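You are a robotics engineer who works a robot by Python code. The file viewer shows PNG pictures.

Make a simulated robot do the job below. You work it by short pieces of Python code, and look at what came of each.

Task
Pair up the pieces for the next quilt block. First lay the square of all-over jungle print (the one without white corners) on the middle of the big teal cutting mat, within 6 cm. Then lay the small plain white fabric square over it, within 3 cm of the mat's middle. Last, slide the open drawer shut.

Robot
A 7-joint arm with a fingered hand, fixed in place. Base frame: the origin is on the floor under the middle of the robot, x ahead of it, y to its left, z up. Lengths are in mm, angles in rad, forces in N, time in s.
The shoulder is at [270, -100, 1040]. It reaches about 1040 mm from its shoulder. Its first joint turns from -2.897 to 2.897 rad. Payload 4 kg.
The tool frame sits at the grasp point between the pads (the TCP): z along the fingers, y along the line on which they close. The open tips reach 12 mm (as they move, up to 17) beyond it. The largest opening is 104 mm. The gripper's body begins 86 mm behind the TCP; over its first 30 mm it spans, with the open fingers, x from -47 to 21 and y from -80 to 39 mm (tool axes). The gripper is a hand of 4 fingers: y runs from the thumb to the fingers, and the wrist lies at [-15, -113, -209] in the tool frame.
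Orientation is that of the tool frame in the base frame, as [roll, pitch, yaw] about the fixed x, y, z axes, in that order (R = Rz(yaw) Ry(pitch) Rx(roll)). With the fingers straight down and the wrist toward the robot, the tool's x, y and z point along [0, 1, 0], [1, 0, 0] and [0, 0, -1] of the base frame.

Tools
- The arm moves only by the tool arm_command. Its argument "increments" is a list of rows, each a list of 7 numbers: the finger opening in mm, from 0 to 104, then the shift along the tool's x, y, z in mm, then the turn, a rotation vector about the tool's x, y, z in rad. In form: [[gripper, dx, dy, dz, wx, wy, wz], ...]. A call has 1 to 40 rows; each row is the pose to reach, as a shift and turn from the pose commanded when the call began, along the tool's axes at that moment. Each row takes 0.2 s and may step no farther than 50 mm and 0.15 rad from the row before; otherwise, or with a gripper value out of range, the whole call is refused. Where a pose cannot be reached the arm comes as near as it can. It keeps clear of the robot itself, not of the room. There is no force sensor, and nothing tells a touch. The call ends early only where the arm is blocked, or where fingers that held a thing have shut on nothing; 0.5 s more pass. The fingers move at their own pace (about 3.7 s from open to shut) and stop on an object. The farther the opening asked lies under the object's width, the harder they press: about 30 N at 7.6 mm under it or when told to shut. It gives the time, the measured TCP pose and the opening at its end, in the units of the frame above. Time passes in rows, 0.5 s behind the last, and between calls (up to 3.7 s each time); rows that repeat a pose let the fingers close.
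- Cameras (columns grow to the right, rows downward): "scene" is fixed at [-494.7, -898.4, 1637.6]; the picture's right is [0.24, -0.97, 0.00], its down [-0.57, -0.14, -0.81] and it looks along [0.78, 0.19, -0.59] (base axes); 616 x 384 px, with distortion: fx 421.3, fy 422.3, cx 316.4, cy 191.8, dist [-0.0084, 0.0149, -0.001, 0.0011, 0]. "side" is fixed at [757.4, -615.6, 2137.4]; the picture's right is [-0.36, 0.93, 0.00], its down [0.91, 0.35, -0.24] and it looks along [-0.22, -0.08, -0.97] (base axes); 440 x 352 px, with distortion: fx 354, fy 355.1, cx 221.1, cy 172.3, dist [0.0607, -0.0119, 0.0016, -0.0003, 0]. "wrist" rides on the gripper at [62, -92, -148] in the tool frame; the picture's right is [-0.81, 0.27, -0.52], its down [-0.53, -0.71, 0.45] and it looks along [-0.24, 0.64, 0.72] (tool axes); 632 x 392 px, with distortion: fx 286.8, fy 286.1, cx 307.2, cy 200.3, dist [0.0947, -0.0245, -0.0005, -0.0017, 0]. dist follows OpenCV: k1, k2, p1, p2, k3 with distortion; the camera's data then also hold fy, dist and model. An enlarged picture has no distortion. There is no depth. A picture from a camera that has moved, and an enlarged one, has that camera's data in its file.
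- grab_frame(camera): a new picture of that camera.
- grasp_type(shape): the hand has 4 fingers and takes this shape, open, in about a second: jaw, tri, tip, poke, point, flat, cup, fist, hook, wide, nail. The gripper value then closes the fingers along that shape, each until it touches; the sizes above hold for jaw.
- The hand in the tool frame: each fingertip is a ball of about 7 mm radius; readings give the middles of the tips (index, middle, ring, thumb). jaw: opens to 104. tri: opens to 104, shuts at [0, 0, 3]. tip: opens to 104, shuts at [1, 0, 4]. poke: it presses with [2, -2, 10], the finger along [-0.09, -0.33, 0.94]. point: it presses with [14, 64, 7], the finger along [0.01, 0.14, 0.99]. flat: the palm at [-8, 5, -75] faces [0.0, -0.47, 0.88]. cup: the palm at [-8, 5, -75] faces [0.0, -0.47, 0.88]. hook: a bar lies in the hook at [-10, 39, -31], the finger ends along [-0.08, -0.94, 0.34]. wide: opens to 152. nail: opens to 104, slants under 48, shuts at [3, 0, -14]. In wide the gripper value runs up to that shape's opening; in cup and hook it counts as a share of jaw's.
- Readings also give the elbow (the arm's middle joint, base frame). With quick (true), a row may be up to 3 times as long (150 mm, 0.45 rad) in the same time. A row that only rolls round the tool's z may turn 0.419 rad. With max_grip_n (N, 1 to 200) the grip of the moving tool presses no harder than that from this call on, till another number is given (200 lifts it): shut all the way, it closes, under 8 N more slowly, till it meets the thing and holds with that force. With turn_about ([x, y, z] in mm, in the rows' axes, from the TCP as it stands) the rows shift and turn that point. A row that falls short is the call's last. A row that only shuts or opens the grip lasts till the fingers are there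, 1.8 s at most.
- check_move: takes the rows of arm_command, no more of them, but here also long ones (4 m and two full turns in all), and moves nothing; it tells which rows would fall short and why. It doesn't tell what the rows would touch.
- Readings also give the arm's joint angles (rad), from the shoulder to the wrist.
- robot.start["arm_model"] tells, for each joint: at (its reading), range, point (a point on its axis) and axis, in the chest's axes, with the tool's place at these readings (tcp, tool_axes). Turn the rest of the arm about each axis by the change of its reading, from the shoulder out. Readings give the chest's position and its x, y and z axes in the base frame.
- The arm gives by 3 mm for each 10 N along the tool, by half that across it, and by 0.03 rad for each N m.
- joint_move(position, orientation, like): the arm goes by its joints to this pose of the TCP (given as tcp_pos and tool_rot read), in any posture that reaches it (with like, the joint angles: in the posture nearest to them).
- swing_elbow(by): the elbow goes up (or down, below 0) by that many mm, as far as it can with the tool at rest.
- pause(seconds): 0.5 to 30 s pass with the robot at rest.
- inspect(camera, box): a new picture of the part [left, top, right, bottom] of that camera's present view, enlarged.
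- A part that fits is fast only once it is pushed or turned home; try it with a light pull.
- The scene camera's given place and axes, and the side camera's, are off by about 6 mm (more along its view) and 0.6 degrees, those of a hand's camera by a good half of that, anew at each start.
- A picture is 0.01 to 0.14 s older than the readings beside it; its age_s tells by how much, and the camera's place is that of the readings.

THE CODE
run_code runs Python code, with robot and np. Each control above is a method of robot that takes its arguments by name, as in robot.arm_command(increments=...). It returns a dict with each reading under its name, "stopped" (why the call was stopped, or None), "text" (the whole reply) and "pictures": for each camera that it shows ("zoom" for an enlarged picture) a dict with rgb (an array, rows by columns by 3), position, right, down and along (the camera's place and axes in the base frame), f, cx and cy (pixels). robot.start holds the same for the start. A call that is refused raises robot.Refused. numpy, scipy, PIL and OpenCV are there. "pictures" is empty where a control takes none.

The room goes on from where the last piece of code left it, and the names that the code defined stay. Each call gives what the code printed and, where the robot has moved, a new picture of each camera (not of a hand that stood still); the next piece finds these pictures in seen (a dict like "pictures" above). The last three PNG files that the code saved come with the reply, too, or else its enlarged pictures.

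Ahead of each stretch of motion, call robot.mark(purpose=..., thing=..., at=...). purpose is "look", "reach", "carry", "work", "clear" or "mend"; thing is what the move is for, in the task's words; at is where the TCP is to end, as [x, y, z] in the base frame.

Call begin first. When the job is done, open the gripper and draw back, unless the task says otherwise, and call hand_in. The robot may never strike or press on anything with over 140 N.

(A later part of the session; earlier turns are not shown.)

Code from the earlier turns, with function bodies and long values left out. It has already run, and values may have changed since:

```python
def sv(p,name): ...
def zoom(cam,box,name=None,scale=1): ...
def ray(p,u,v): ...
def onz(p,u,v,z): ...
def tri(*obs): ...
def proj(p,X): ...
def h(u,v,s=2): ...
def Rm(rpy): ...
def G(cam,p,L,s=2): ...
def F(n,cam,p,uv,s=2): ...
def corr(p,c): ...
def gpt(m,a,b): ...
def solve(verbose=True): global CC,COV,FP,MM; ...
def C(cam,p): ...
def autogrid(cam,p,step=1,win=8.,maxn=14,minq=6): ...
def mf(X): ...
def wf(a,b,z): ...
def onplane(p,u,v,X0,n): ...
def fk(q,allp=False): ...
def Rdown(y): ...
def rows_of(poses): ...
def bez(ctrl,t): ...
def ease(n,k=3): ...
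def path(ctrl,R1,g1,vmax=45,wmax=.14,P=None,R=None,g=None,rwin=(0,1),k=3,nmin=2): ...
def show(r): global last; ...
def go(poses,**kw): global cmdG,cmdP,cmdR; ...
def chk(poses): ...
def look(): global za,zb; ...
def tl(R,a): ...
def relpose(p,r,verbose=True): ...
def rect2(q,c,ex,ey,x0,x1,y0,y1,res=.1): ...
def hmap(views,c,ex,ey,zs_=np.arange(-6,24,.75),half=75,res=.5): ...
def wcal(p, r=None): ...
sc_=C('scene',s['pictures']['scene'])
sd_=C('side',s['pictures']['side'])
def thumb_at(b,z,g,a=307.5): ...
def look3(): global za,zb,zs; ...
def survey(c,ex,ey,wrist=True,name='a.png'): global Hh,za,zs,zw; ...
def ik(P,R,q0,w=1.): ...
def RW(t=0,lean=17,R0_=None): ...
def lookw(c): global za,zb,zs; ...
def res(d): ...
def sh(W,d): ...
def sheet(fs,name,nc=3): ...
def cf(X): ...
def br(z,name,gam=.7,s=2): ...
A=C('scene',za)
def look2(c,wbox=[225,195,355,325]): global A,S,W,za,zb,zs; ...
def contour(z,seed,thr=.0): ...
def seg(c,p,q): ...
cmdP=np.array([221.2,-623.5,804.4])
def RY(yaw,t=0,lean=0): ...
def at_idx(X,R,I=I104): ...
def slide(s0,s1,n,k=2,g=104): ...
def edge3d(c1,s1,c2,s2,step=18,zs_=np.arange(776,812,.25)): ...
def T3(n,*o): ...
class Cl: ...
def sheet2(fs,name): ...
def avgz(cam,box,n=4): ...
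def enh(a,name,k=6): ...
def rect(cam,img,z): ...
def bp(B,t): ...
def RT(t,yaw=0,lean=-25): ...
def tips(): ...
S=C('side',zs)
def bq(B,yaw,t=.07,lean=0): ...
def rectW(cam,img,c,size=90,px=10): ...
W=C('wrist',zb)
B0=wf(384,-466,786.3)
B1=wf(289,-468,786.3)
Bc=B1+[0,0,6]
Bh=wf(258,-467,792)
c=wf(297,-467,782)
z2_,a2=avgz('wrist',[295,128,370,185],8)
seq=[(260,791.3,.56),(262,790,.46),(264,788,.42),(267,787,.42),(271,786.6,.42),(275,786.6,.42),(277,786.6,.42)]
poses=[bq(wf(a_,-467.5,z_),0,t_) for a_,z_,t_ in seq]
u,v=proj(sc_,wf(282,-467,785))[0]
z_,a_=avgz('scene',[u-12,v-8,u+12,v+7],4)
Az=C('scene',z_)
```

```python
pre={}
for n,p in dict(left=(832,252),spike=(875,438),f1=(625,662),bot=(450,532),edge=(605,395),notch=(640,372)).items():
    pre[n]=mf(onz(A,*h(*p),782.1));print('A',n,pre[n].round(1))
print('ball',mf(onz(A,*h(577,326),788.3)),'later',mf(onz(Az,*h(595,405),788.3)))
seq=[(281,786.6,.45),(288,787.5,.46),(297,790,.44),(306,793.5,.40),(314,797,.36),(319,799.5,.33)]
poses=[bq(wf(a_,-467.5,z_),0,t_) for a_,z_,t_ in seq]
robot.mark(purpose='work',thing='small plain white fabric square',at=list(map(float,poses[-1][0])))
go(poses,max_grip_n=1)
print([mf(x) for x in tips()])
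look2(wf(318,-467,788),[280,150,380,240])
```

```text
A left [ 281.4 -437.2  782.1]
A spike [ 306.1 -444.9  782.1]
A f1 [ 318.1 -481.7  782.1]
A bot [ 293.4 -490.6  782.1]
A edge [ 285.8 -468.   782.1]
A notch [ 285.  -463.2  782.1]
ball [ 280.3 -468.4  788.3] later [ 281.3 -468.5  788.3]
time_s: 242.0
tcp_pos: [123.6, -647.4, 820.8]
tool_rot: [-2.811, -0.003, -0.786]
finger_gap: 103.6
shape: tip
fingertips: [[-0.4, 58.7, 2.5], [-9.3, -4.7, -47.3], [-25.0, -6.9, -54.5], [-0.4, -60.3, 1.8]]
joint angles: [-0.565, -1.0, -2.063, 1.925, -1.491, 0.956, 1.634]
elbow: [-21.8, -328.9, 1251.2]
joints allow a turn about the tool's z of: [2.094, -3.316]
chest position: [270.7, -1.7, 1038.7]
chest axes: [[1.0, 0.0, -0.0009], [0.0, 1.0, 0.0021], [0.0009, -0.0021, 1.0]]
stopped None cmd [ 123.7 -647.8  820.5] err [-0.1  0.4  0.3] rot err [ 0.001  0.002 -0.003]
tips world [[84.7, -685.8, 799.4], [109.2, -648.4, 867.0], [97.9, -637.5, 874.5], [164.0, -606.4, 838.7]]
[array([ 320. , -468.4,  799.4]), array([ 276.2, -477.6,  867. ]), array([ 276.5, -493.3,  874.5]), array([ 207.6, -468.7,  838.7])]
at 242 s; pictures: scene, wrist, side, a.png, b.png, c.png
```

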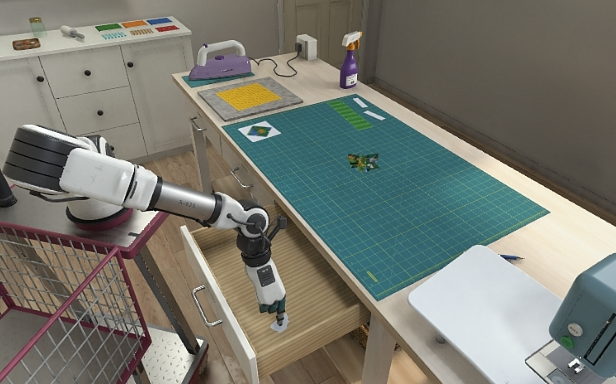

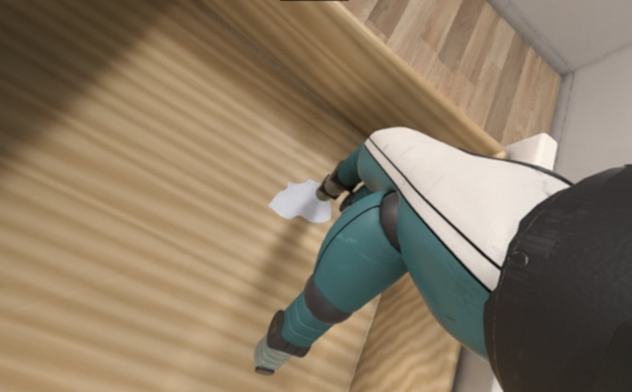

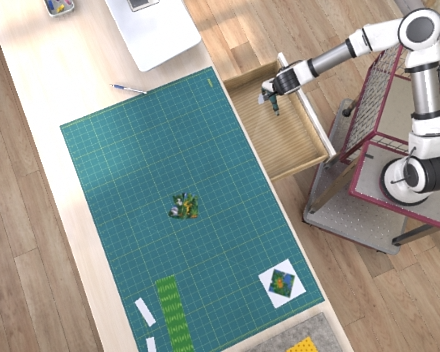

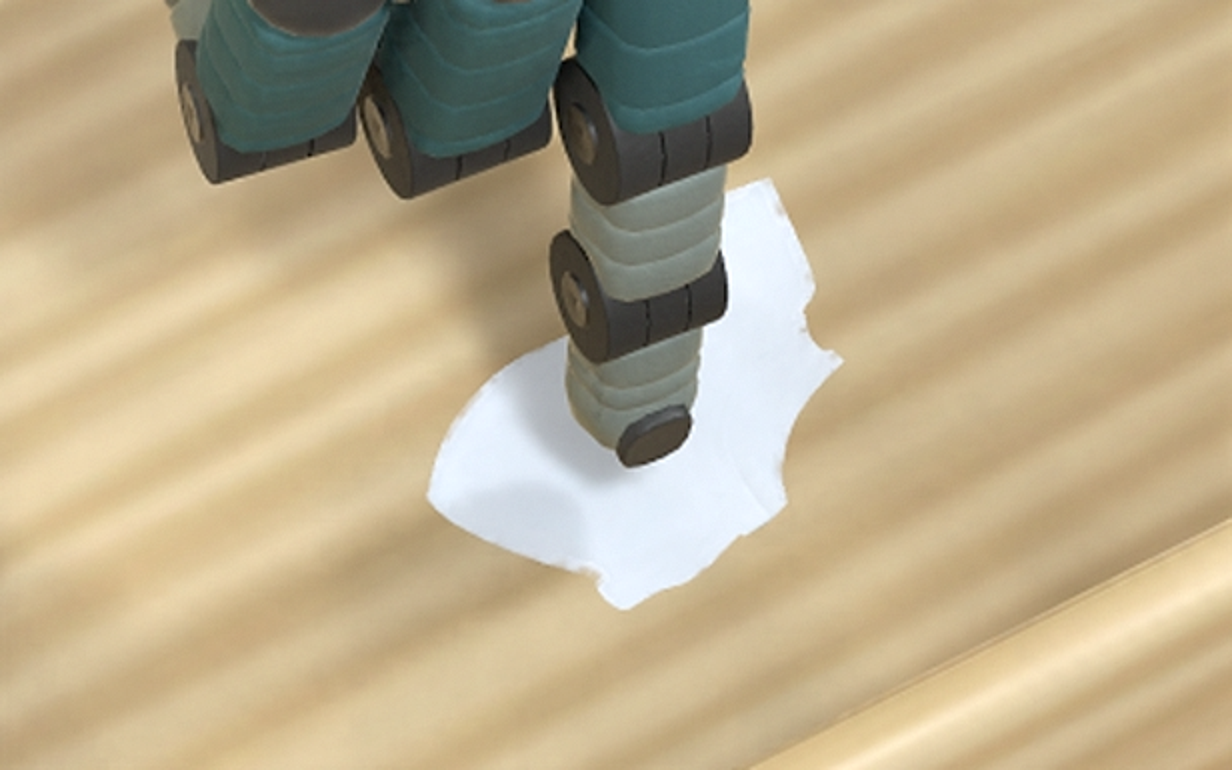

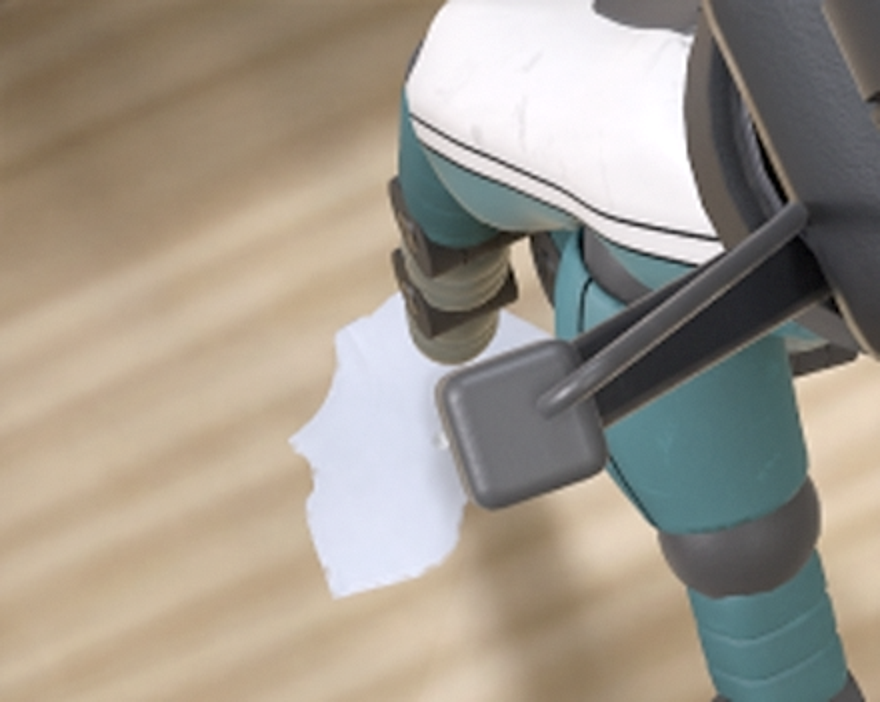

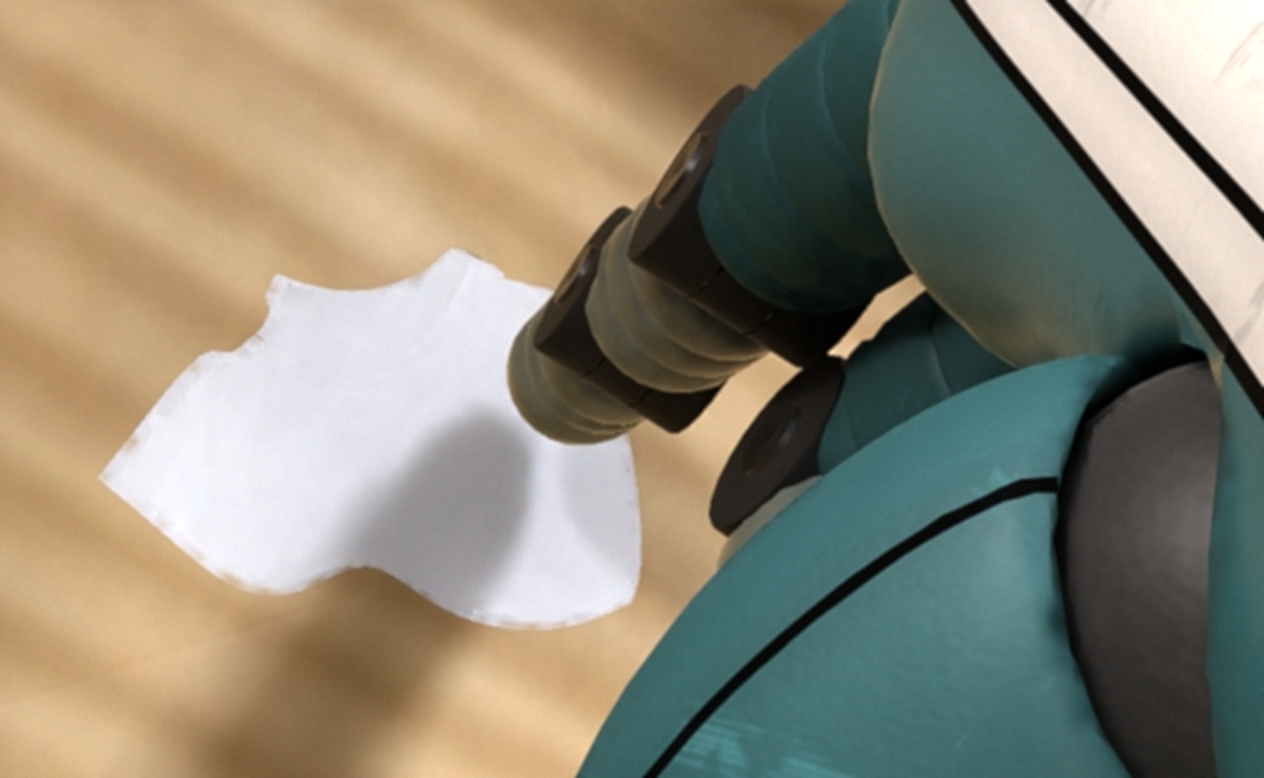

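```python
for n,p in dict(left=(770,178),spike=(843,360),f3=(787,502),f1=(625,610),bot=(427,497)).items():
    q=mf(onz(A,*h(*p),782.1));print('A',n,q.round(1),(q-pre[n]).round(1) if n in pre else '')
for n,p in dict(left=(99,478),notch=(365,567),edge=(425,595),bot=(634,600)).items():
    q=mf(onz(W,*h(*p),782.1));print('W',n,q.round(1),(q-pre[n]).round(1) if n in pre else '')
print(robot.start.keys());print(robot.start['text'][:3000])
```

```text
A left [ 293.7 -437.6  782.1] [12.3 -0.4  0. ]
A spike [ 319.3 -442.1  782.1] [13.2  2.8  0. ]
A f3 [ 332.3 -456.1  782.1] 
A f1 [ 335.5 -477.4  782.1] [17.4  4.3  0. ]
A bot [ 311.9 -489.3  782.1] [18.5  1.3  0. ]
W left [ 295.1 -437.8  782.1] [13.7 -0.6  0. ]
W notch [ 301.6 -463.8  782.1] [16.6 -0.6  0. ]
W edge [ 302.5 -470.3  782.1] [16.7 -2.3  0. ]
W bot [ 313.8 -489.6  782.1] [20.4  1.   0. ]
dict_keys(['stopped', 'text', 'time_s', 'tcp_pos', 'tool_rot', 'finger_gap', 'shape', 'fingertips', 'joint angles', 'elbow', 'chest position', 'chest axes', 'pictures', 'arm_model'])
time_s: 0.0
tcp_pos: [406.9, -345.7, 1103.9]
tool_rot: [3.141, -0.001, 1.57]
finger_gap: 103.6
shape: jaw
fingertips: [[5.9, 57.8, 2.3], [-11.2, 59.0, 3.5], [-27.5, 59.3, -0.1], [-0.5, -59.1, 1.8]]
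joint angles: [-0.035, -0.796, -0.901, 2.37, -0.175, 0.857, -0.754]
elbow: [-15.8, -141.8, 1354.7]
chest position: [270.1, -1.8, 1039.2]
chest axes: [[1.0, -0.0002, -0.001], [0.0002, 1.0, 0.0013], [0.001, -0.0013, 1.0]]
at 242 s; pictures: none, as the robot has not moved
```

```python
NB=np.array([2.2,21.5,-13.])
def bn(B,yaw=0,t=.36,lean=0,g=30): R=RY(yaw,t,lean);return (np.array(B)-R@NB,R,g)
Pe,Re,_=bn(wf(346,-466.5,794))
robot.mark(purpose='reach',thing='small plain white fabric square',at=list(map(float,Pe)))
r=robot.grasp_type(shape='nail');cmdG=104;show(r)
P0=cmdP.copy();print(mf(P0),mf(Pe))
n=17;poses=[]
for i in range(n):
    e=(i+1)/n;P=P0+(Pe-P0)*min(1,e*1.15);g=max(30,104-(i+1)*5.8)
    zf=np.clip((i+1-10)/7,0,1);P[2]=P0[2]+(Pe[2]-P0[2])*(zf*zf*(3-2*zf))
    poses.append((P,RY(0,.33+.03*e,0),g))
go(poses,max_grip_n=8)
print([mf(x) for x in tips()])
look2(wf(328,-467,788),[270,175,370,265])
```

```text
time_s: 242.9
tcp_pos: [123.7, -647.3, 820.9]
tool_rot: [-2.811, -0.001, -0.784]
finger_gap: 103.6
shape: nail
fingertips: [[-0.4, 58.7, 2.5], [-9.3, -4.7, -47.3], [-25.0, -6.9, -54.5], [-0.4, -60.3, 1.8]]
joint angles: [-0.565, -0.998, -2.063, 1.925, -1.491, 0.956, 1.634]
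elbow: [-19.9, -329.7, 1255.6]
chest position: [270.7, -1.7, 1038.7]
chest axes: [[1.0, 0.0, -0.0009], [0.0, 1.0, 0.0021], [0.0009, -0.0021, 1.0]]
stopped None cmd [ 123.7 -647.8  820.5] err [-0.   0.5  0.4] rot err [ 0.001 -0.001 -0.005]
tips world [[84.8, -685.8, 799.5], [109.4, -648.4, 867.2], [98.1, -637.5, 874.7], [164.1, -606.2, 838.8]]
[ 265.4 -467.8  820.5] [ 321.3 -468.7  789.4]
time_s: 246.5
tcp_pos: [83.0, -686.6, 790.3]
tool_rot: [-2.781, -0.003, -0.785]
finger_gap: 30.3
shape: nail
fingertips: [[2.4, 22.3, -14.0], [-9.3, -4.7, -47.3], [-25.0, -6.9, -54.5], [2.4, -22.9, -15.0]]
joint angles: [-0.592, -1.108, -2.107, 1.738, -1.466, 0.958, 1.475]
elbow: [-33.3, -345.2, 1212.2]
joints allow a turn about the tool's z of: [2.094, -2.967]
chest position: [270.7, -1.8, 1038.7]
chest axes: [[1.0, 0.0, -0.0008], [0.0, 1.0, 0.0022], [0.0008, -0.0022, 1.0]]
stopped None cmd [  83.5 -686.5  789.4] err [-0.5 -0.1  0.9] rot err [ 0.001  0.002 -0.004]
tips world [[66.4, -706.5, 795.5], [67.6, -688.6, 836.2], [56.2, -677.9, 843.7], [96.1, -676.8, 812.4]]
[array([ 347.5, -466.5,  795.5]), array([ 334. , -478.4,  836.2]), array([ 334.5, -494.1,  843.7]), array([ 305.5, -466.7,  812.4])]
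at 247 s; pictures: scene, wrist, side, a.png, b.png, c.png
```

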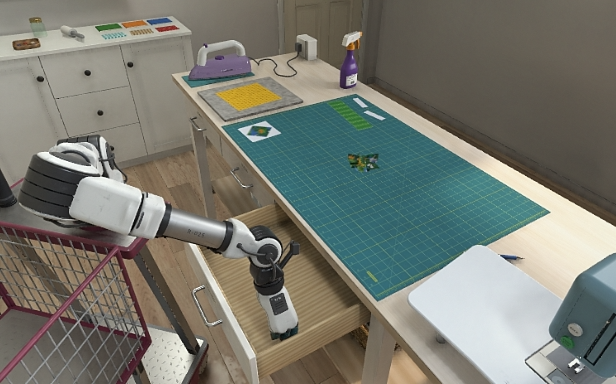

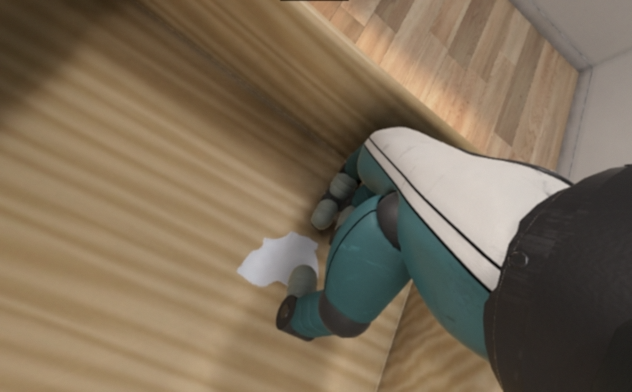

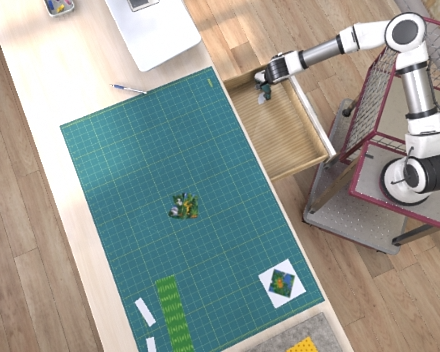

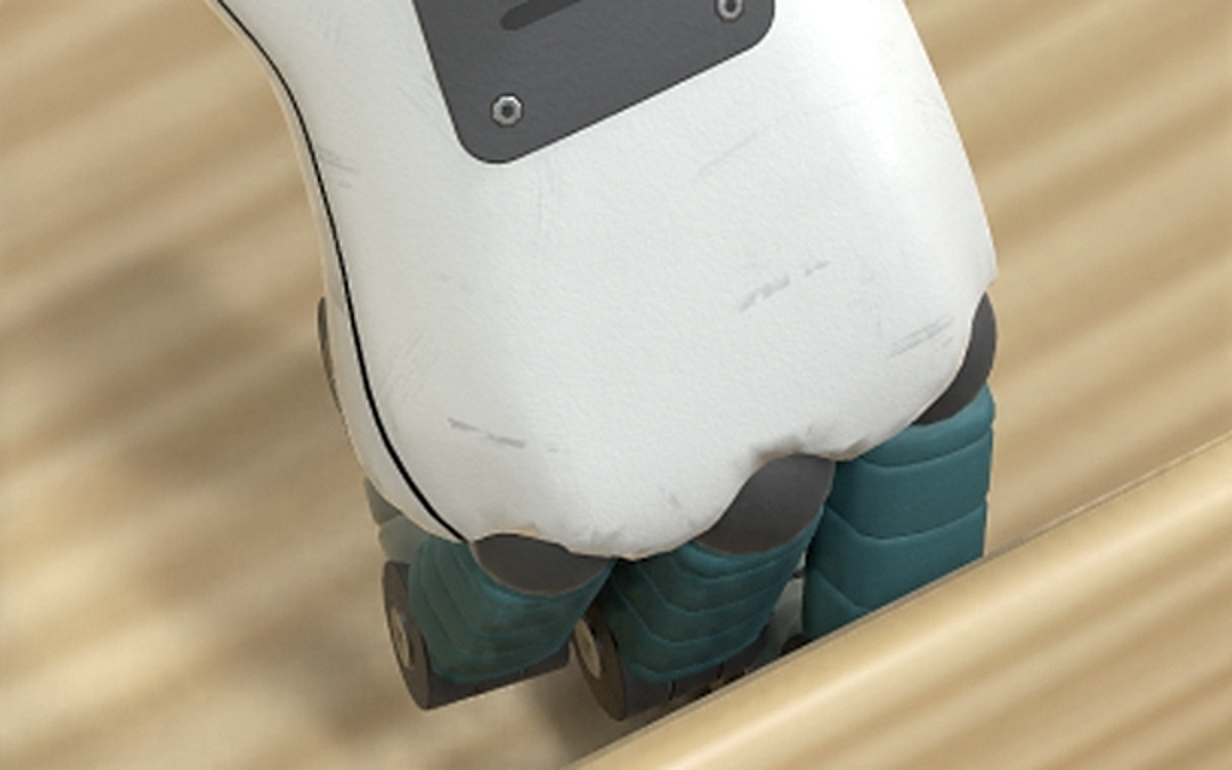

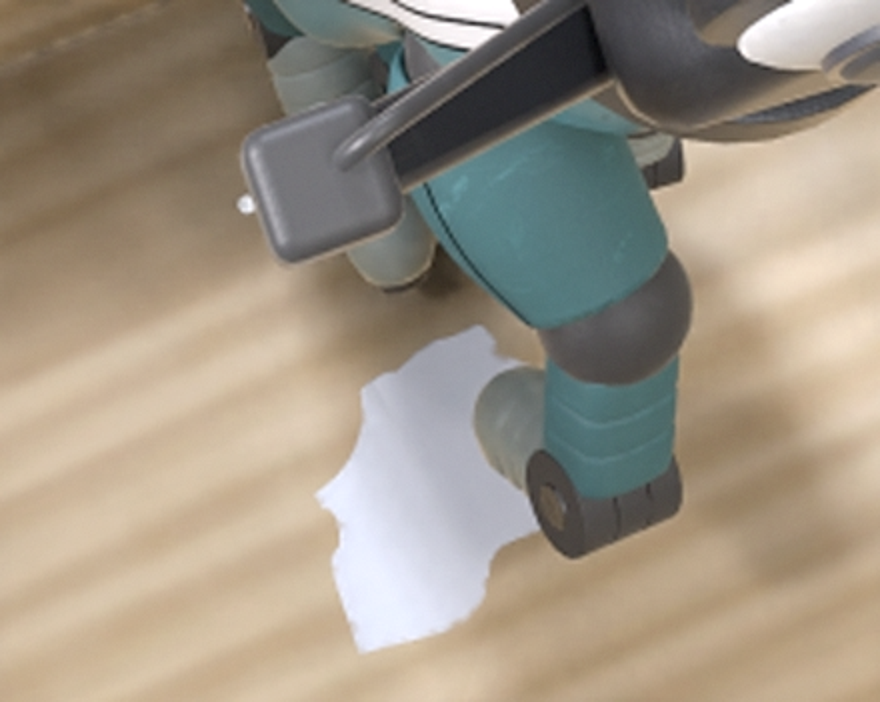

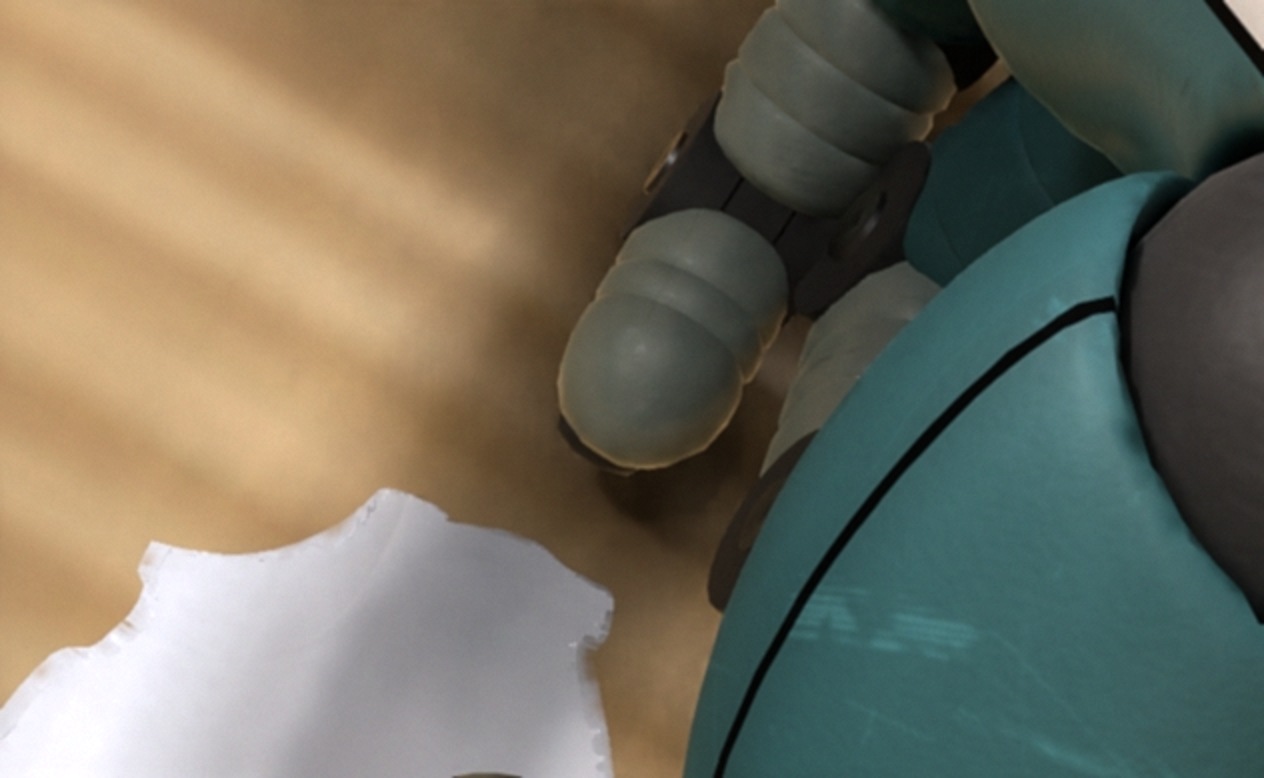

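```python
def tool_on_x(cam,u,v,x):
    P=np.array(last['tcp_pos']);R=Rm(last['tool_rot']);o,d=ray(cam,*h(u,v));o=R.T@(o-P);d=R.T@d;return o+d*(x-o[0])/d[0]
for x_ in (2.4,4):
    print(tool_on_x(W,652,378,x_),tool_on_x(W,755,200,x_))
seq=[(345,790),(343,786.5),(339,784.5),(334,784.5),(329,784.5),(326,784.5)]
poses=[bn(wf(a_,-466,z_)) for a_,z_ in seq]
robot.mark(purpose='work',thing='small plain white fabric square',at=list(map(float,poses[-1][0])))
go(poses,max_grip_n=1)
print([mf(x) for x in tips()])
u2,v2=proj(sd_,wf(315,-466,785))[0]
z3_,a3=avgz('side',[u2-10,v2-8,u2+10,v2+8],3);br(dict(rgb=a3),'b.png',.7);S=C('side',z3_)
z2_,a2=avgz('wrist',[298,203,342,243],4);br(dict(rgb=a2),'a.png',.6);Wz2=C('wrist',z2_)
zb=zoom('wrist',[245,195,355,290]);br(zb,'c.png',1.0);W=C('wrist',zb)
```

```text
[  2.4    20.936 -16.759] [  2.4    34.68  -25.053]
[  4.     17.844 -20.454] [  4.     31.22  -28.525]
time_s: 248.0
tcp_pos: [96.3, -674.9, 784.8]
tool_rot: [-2.797, -0.007, -0.783]
finger_gap: 31.3
shape: nail
fingertips: [[1.8, 22.8, -14.2], [-9.3, -4.7, -47.3], [-25.0, -6.9, -54.5], [2.4, -22.9, -15.0]]
joint angles: [-0.593, -1.091, -2.119, 1.806, -1.515, 0.935, 1.559]
elbow: [-32.9, -346.0, 1217.9]
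joints allow a turn about the tool's z of: [2.269, -3.142]
chest position: [270.6, -1.4, 1038.7]
chest axes: [[1.0, 0.0, -0.0007], [0.0, 1.0, 0.0018], [0.0007, -0.0018, 1.0]]
stopped None cmd [  98.  -672.8  779.9] err [-1.7 -2.1  4.9] rot err [-0.015  0.005 -0.008]
tips world [[79.0, -694.8, 790.5], [81.3, -676.3, 830.8], [69.9, -665.4, 838.3], [109.5, -664.8, 806.7]]
[array([ 330.3, -466. ,  790.5]), array([ 315.6, -477.5,  830.8]), array([ 316.1, -493.2,  838.3]), array([ 287.5, -465.7,  806.7])]
at 248 s; pictures: scene, wrist, side, b.png, a.png, c.png
```

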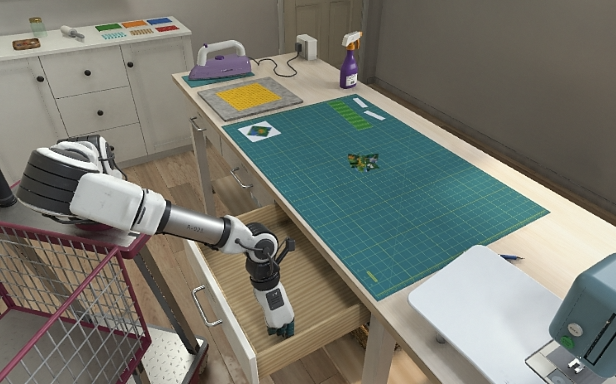

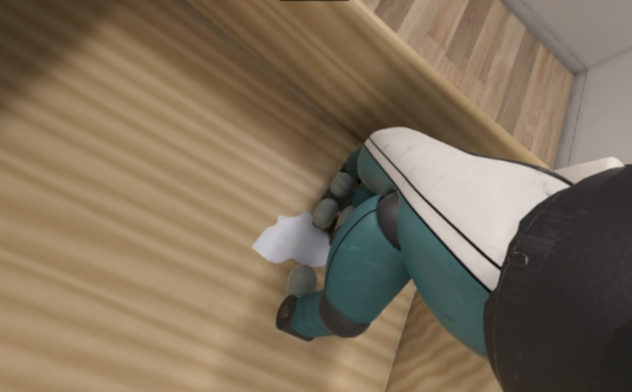

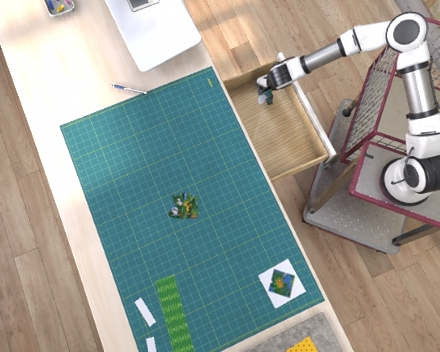

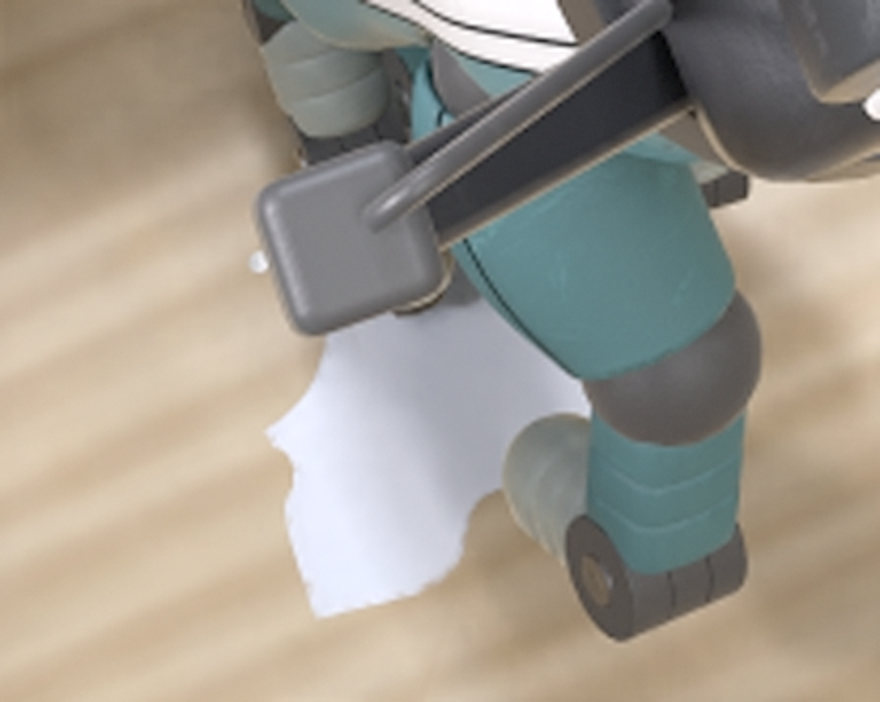

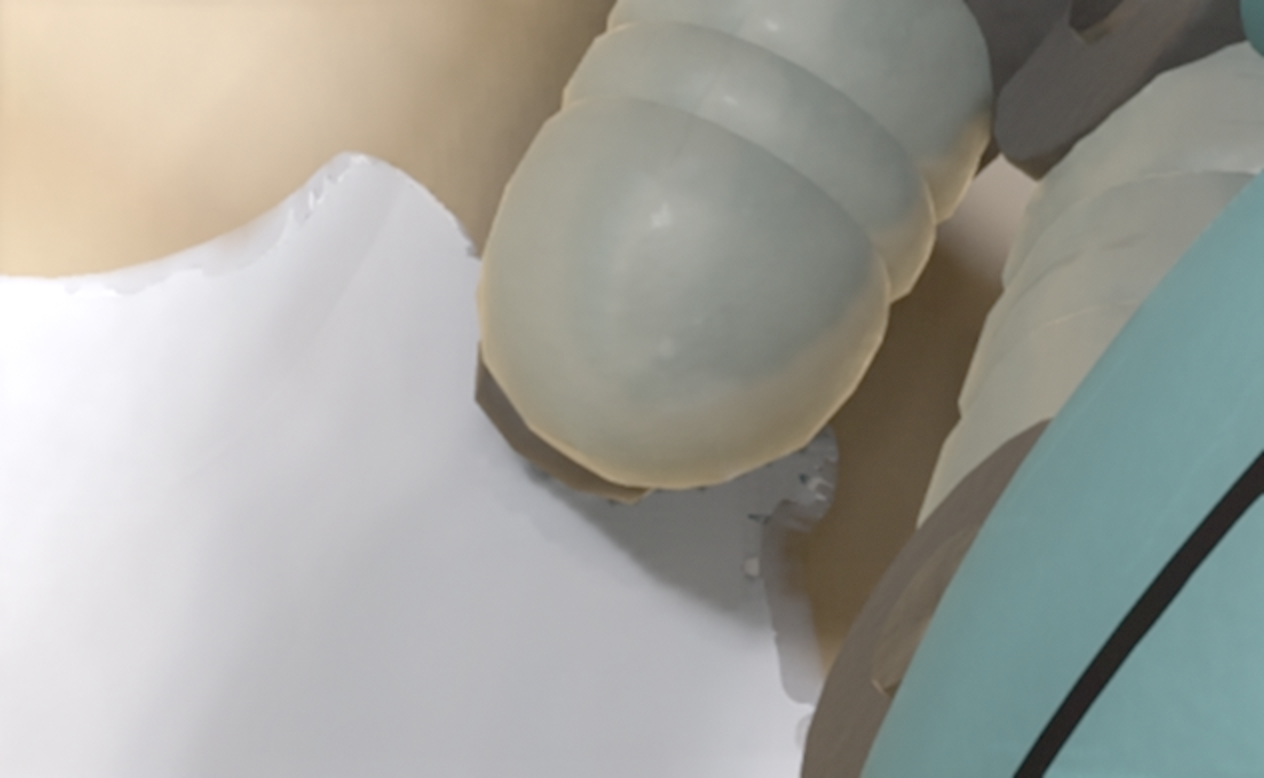

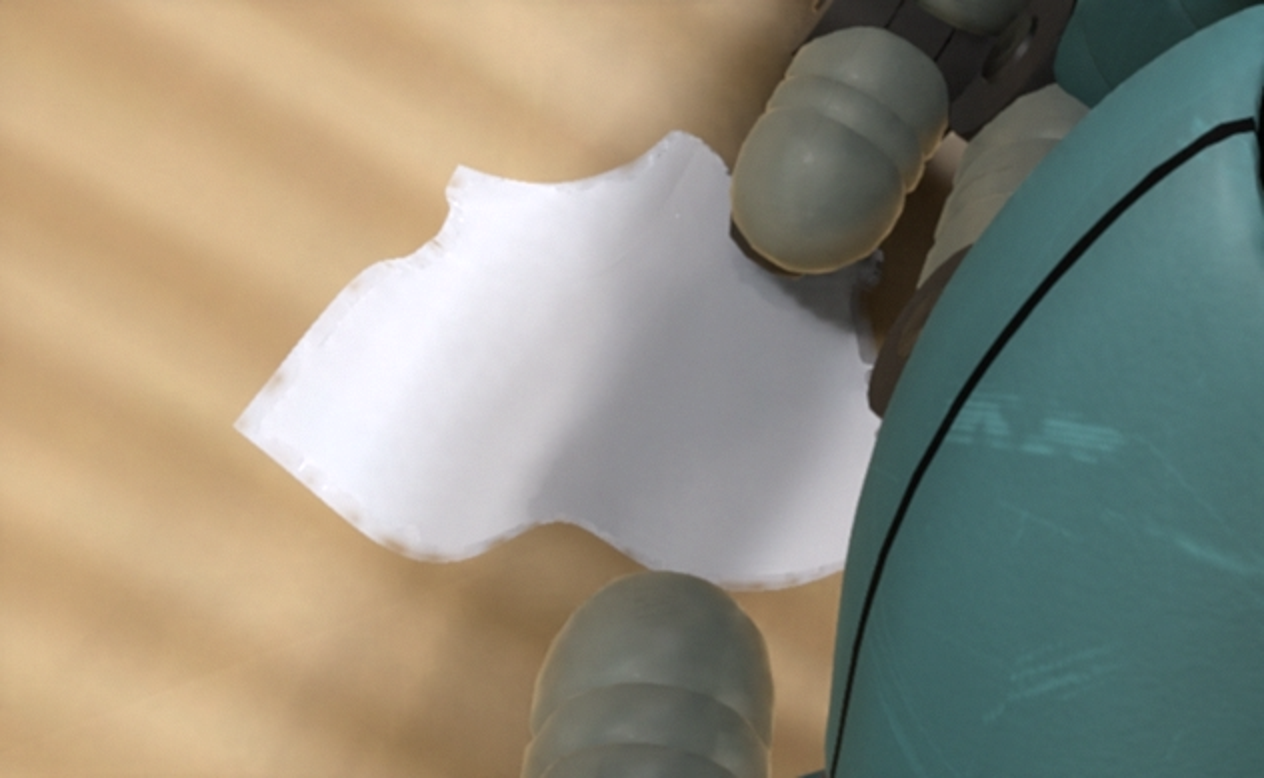

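```python
for n,p in dict(left=(316,617),spike=(266,433),notch=(480,497)).items():
    print('S',n,mf(onz(S,*h(*p),782.1)).round(1))
for n,p in dict(left=(233,426),spike=(460,165),f3=(675,130),f1=(880,252)).items():
    print('W',n,mf(onz(W,*h(*p),782.1)).round(1))
for n,p in dict(f3=(350,152),e1=(478,255),f1=(832,428),nailL=(476,397),nailM=(545,472),nailR=(635,502)).items():
    print('Wz',n,mf(onz(Wz2,*h(*p),782.1)).round(1))
print('ball',mf(onz(Wz2,*h(684,285),790.5)))
_,a2=avgz('wrist',[302,208,338,240],8);enh(a2,'a.png',5)
```

```text
S left [ 292.  -437.   782.1]
S spike [ 318.1 -442.1  782.1]
S notch [ 298.6 -463.8  782.1]
W left [ 292.  -437.   782.1]
W spike [ 318.6 -442.3  782.1]
W f3 [ 331.  -456.6  782.1]
W f1 [ 331.9 -477.7  782.1]
Wz f3 [ 331.  -456.8  782.1]
Wz e1 [ 330.4 -462.7  782.1]
Wz f1 [ 332.2 -477.6  782.1]
Wz nailL [ 325.9 -465.   782.1]
Wz nailM [ 325.  -468.6  782.1]
Wz nailR [ 325.8 -472.1  782.1]
ball [ 330.6 -467.2  790.5]
at 248 s; pictures: a.png
```

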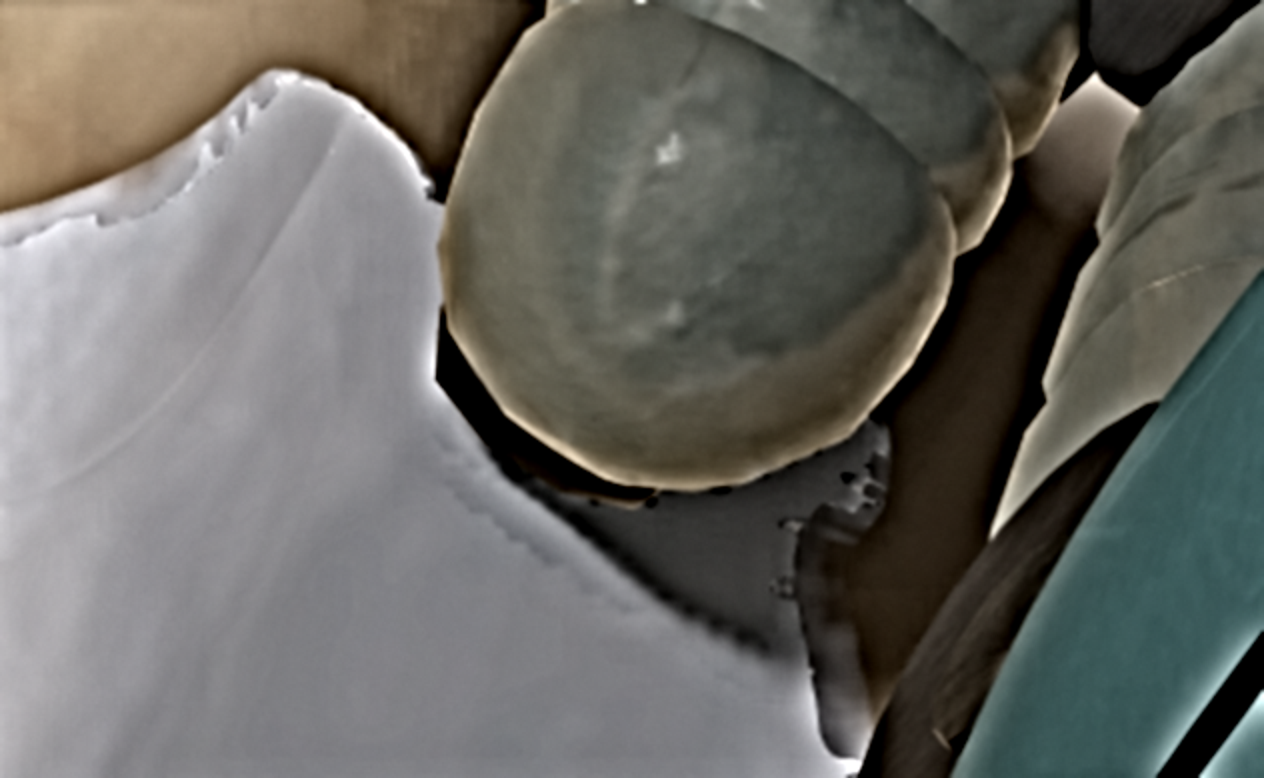

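```python
seq=[(326.8,788),(327.2,791),(327,793.2)]
poses=[bn(wf(a_,-466,z_)) for a_,z_ in seq]
robot.mark(purpose='work',thing='small plain white fabric square',at=list(map(float,poses[-1][0])))
go(poses,max_grip_n=1)
print([mf(x) for x in tips()])
z3_,a3=avgz('side',[u2-10,v2-8,u2+10,v2+8],3);br(dict(rgb=a3),'b.png',.7);S=C('side',z3_)
z2_,a2=avgz('wrist',[298,206,342,246],4);br(dict(rgb=a2),'a.png',.6);Wz2=C('wrist',z2_)
zb=zoom('wrist',[245,195,355,290]);br(zb,'c.png',1.0);W=C('wrist',zb)
```

```text
time_s: 249.0
tcp_pos: [96.5, -674.5, 789.1]
tool_rot: [-2.782, -0.004, -0.784]
finger_gap: 30.3
shape: nail
fingertips: [[1.6, 22.0, -14.1], [-9.3, -4.7, -47.3], [-25.0, -6.9, -54.5], [2.4, -22.9, -15.0]]
joint angles: [-0.59, -1.091, -2.108, 1.796, -1.485, 0.948, 1.532]
elbow: [-30.2, -341.5, 1218.7]
joints allow a turn about the tool's z of: [2.269, -3.142]
chest position: [270.7, -1.7, 1038.7]
chest axes: [[1.0, 0.0, -0.0008], [0.0, 1.0, 0.0021], [0.0008, -0.0021, 1.0]]
stopped None cmd [  97.3 -673.5  788.6] err [-0.8 -1.   0.5] rot err [-0.     0.002 -0.006]
tips world [[79.6, -693.7, 794.6], [81.1, -676.5, 835.0], [69.7, -665.7, 842.4], [109.5, -664.7, 811.2]]
[array([ 329.1, -466.3,  794.6]), array([ 315.9, -477.5,  835. ]), array([ 316.4, -493.2,  842.4]), array([ 287.4, -465.8,  811.2])]
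at 249 s; pictures: scene, wrist, side, b.png, a.png, c.png
```

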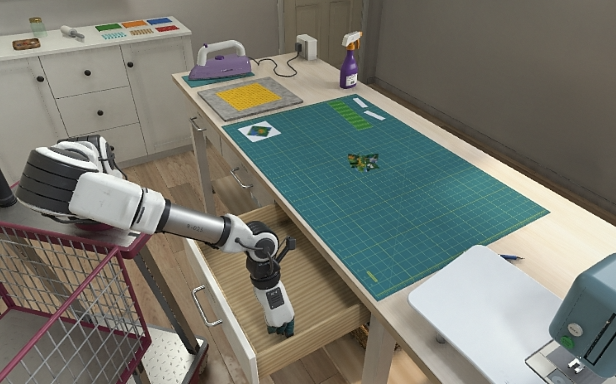

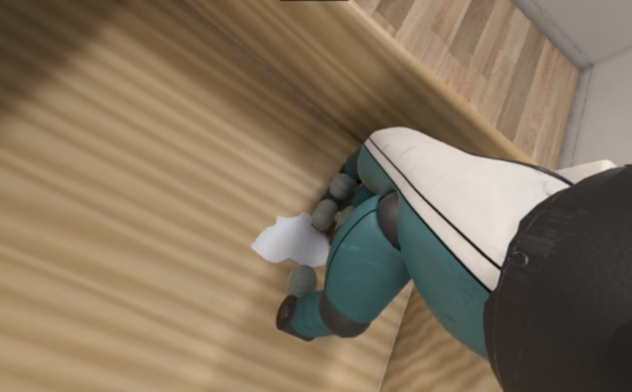

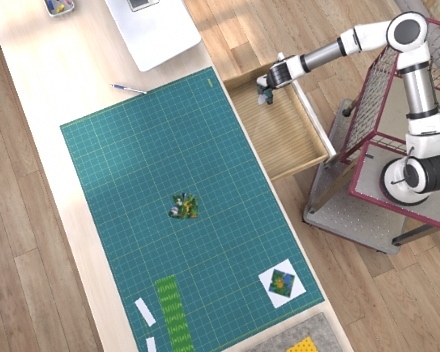

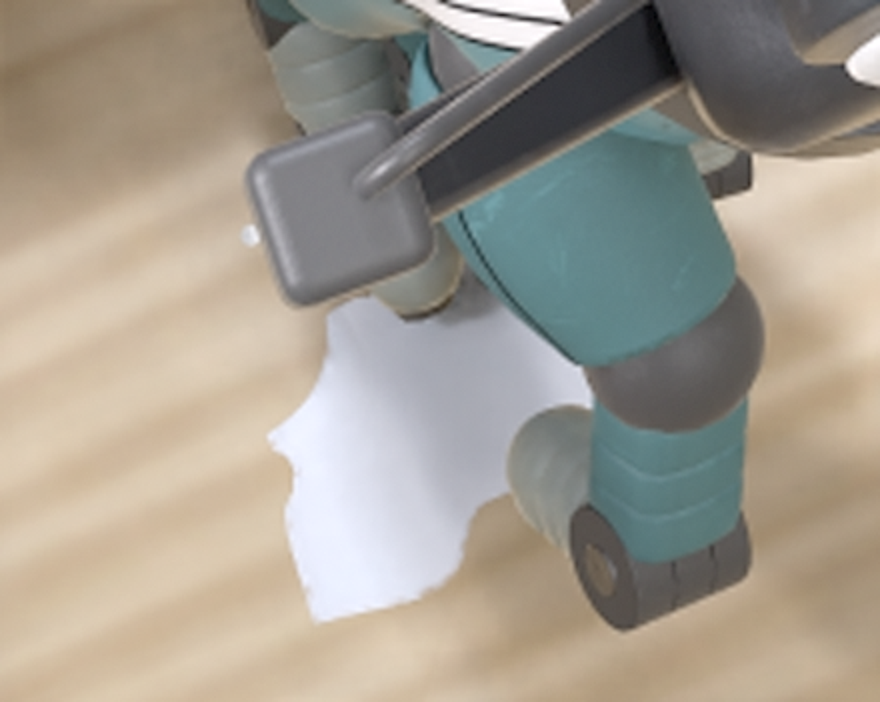

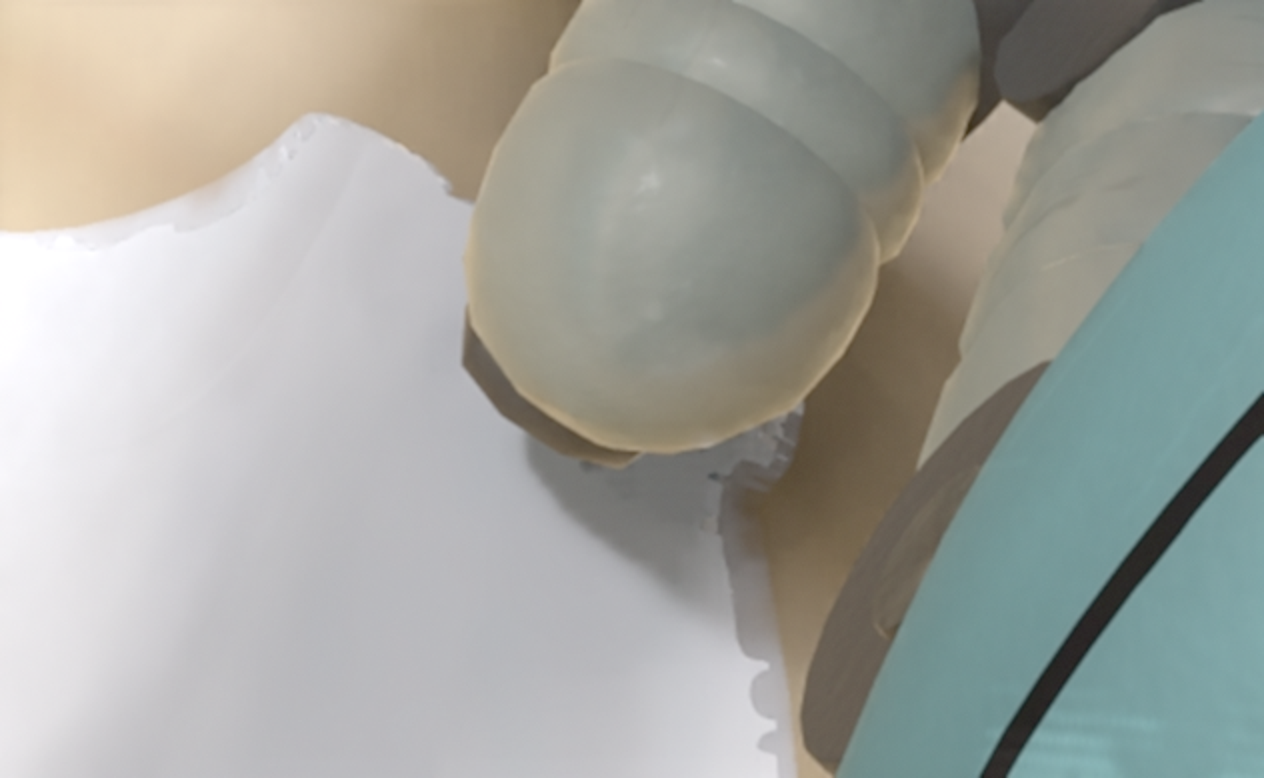

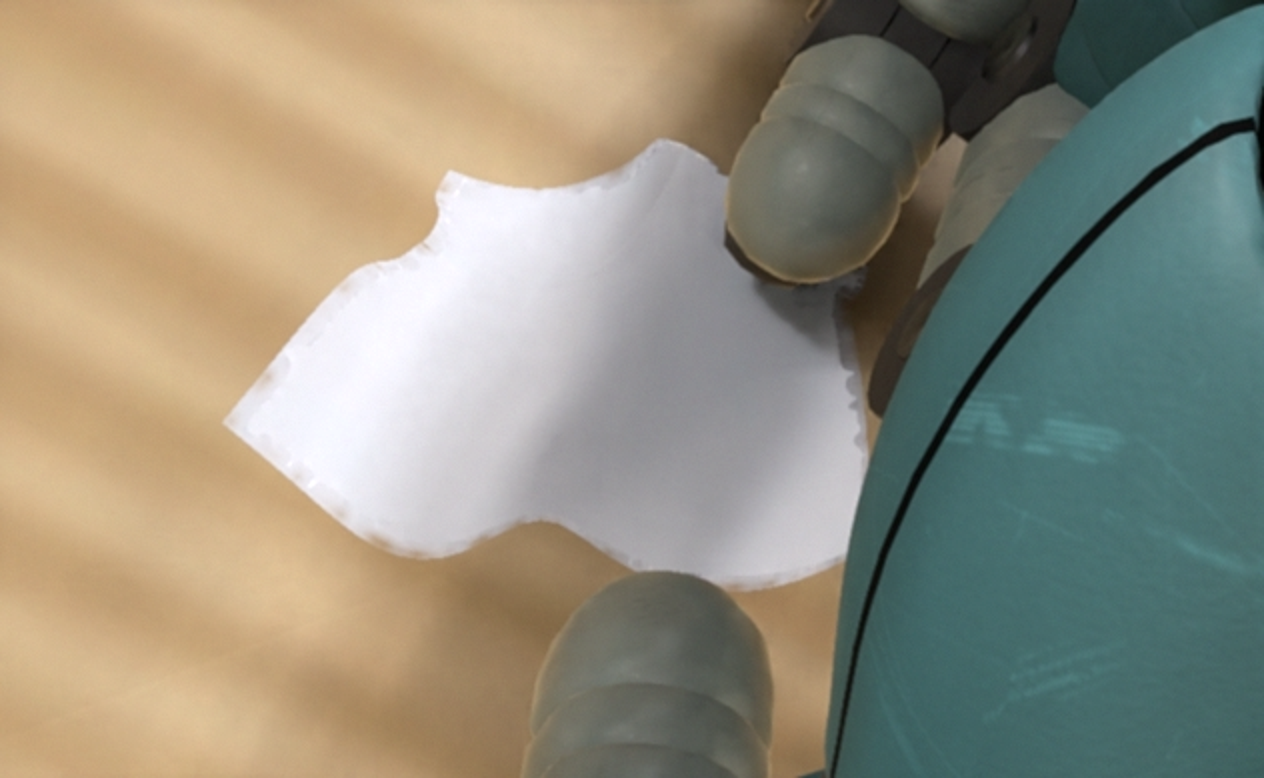

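```python
RJ=RY(100,0,0)
Pj=wf(308,-464,792)
P1=Pj+[0,0,22]
poses=path([cmdP+[0,0,30],P1+[0,0,6],P1],RJ,30,vmax=20,rwin=(.08,1))
chk(poses)
robot.mark(purpose='reach',thing='small plain white fabric square',at=list(map(float,Pj)))
go(poses,max_grip_n=8)
r=robot.grasp_type(shape='jaw');cmdG=104;show(r)
print([mf(x) for x in tips()])
n=14;poses=[(P1+(Pj-P1)*(np.clip((i-3)/10,0,1))**1.5,RJ,max(26,104-(i+1)*5.8)) for i in range(n)]
go(poses,max_grip_n=8)
print([mf(x) for x in tips()])
look2(wf(308,-464,795),[250,195,360,305])
```

```text
17 every row is in reach
fingertips at the last pose, as now bent (base frame): [[115.0, -692.0, 829.0], [88.0, -686.0, 862.0], [76.0, -697.0, 870.0], [79.0, -666.0, 830.0]]
time_s: 252.7
tcp_pos: [96.2, -680.7, 814.6]
tool_rot: [3.136, 0.0, 0.963]
finger_gap: 30.7
shape: nail
fingertips: [[1.6, 22.0, -14.1], [-9.3, -4.7, -47.3], [-25.0, -6.9, -54.5], [2.4, -22.9, -15.0]]
joint angles: [-0.346, -1.325, -1.866, 1.681, -0.841, 0.754, -0.864]
elbow: [-108.6, -278.3, 1132.8]
joints allow a turn about the tool's z of: [0.698, -2.443]
chest position: [270.5, -1.6, 1038.7]
chest axes: [[1.0, 0.0, -0.0007], [0.0, 1.0, 0.002], [0.0007, -0.002, 1.0]]
stopped None cmd [  96.2 -680.5  814. ] err [-0.  -0.2  0.6] rot err [-0.006  0.    -0.006]
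tips world [[115.1, -691.9, 828.8], [86.8, -685.5, 861.9], [76.0, -697.1, 869.1], [78.7, -665.6, 829.5]]
time_s: 253.6
tcp_pos: [96.2, -680.7, 814.6]
tool_rot: [3.134, 0.0, 0.961]
finger_gap: 92.6
shape: jaw
fingertips: [[5.9, 54.5, 4.2], [-11.1, 51.5, 3.5], [-27.2, 49.2, 2.7], [1.1, -58.1, 2.0]]
joint angles: [-0.346, -1.325, -1.866, 1.681, -0.841, 0.754, -0.862]
elbow: [-108.6, -278.3, 1132.8]
chest position: [270.5, -1.6, 1038.7]
chest axes: [[1.0, 0.0, -0.0007], [0.0, 1.0, 0.002], [0.0007, -0.002, 1.0]]
stopped None cmd [  96.2 -680.5  814. ] err [-0.  -0.2  0.6] rot err [-0.008  0.    -0.004]
tips world [[144.3, -707.1, 810.8], [132.1, -719.3, 811.5], [121.0, -731.2, 812.3], [49.2, -646.5, 812.2]]
[array([ 292.7, -411.2,  810.8]), array([ 309.9, -411.2,  811.5]), array([ 326.2, -410.6,  812.3]), array([ 317.4, -521.2,  812.2])]
time_s: 258.6
tcp_pos: [96.5, -680.5, 794.5]
tool_rot: [3.136, 0.001, 0.962]
finger_gap: 27.6
shape: jaw
fingertips: [[5.6, 18.4, 3.6], [-10.5, 20.6, 4.3], [-27.8, 15.5, 0.2], [0.6, -24.2, 2.5]]
joint angles: [-0.375, -1.3, -1.95, 1.676, -0.766, 0.689, -0.93]
elbow: [-100.0, -283.7, 1136.3]
joints allow a turn about the tool's z of: [0.698, -2.443]
chest position: [270.5, -1.2, 1038.8]
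chest axes: [[1.0, 0.0, -0.0007], [0.0, 1.0, 0.0016], [0.0007, -0.0016, 1.0]]
stopped None cmd [  96.2 -680.5  792. ] err [ 0.3 -0.   2.5] rot err [-0.006 -0.001 -0.005]
tips world [[114.8, -686.4, 791.0], [107.4, -700.9, 790.3], [93.3, -712.2, 794.4], [77.0, -666.2, 791.9]]
[array([ 299. , -446.7,  791. ]), array([ 314.5, -441.6,  790.3]), array([ 332.4, -443.6,  794.4]), array([ 311.5, -487.7,  791.9])]
at 259 s; pictures: scene, wrist, side, a.png, b.png, c.png
```

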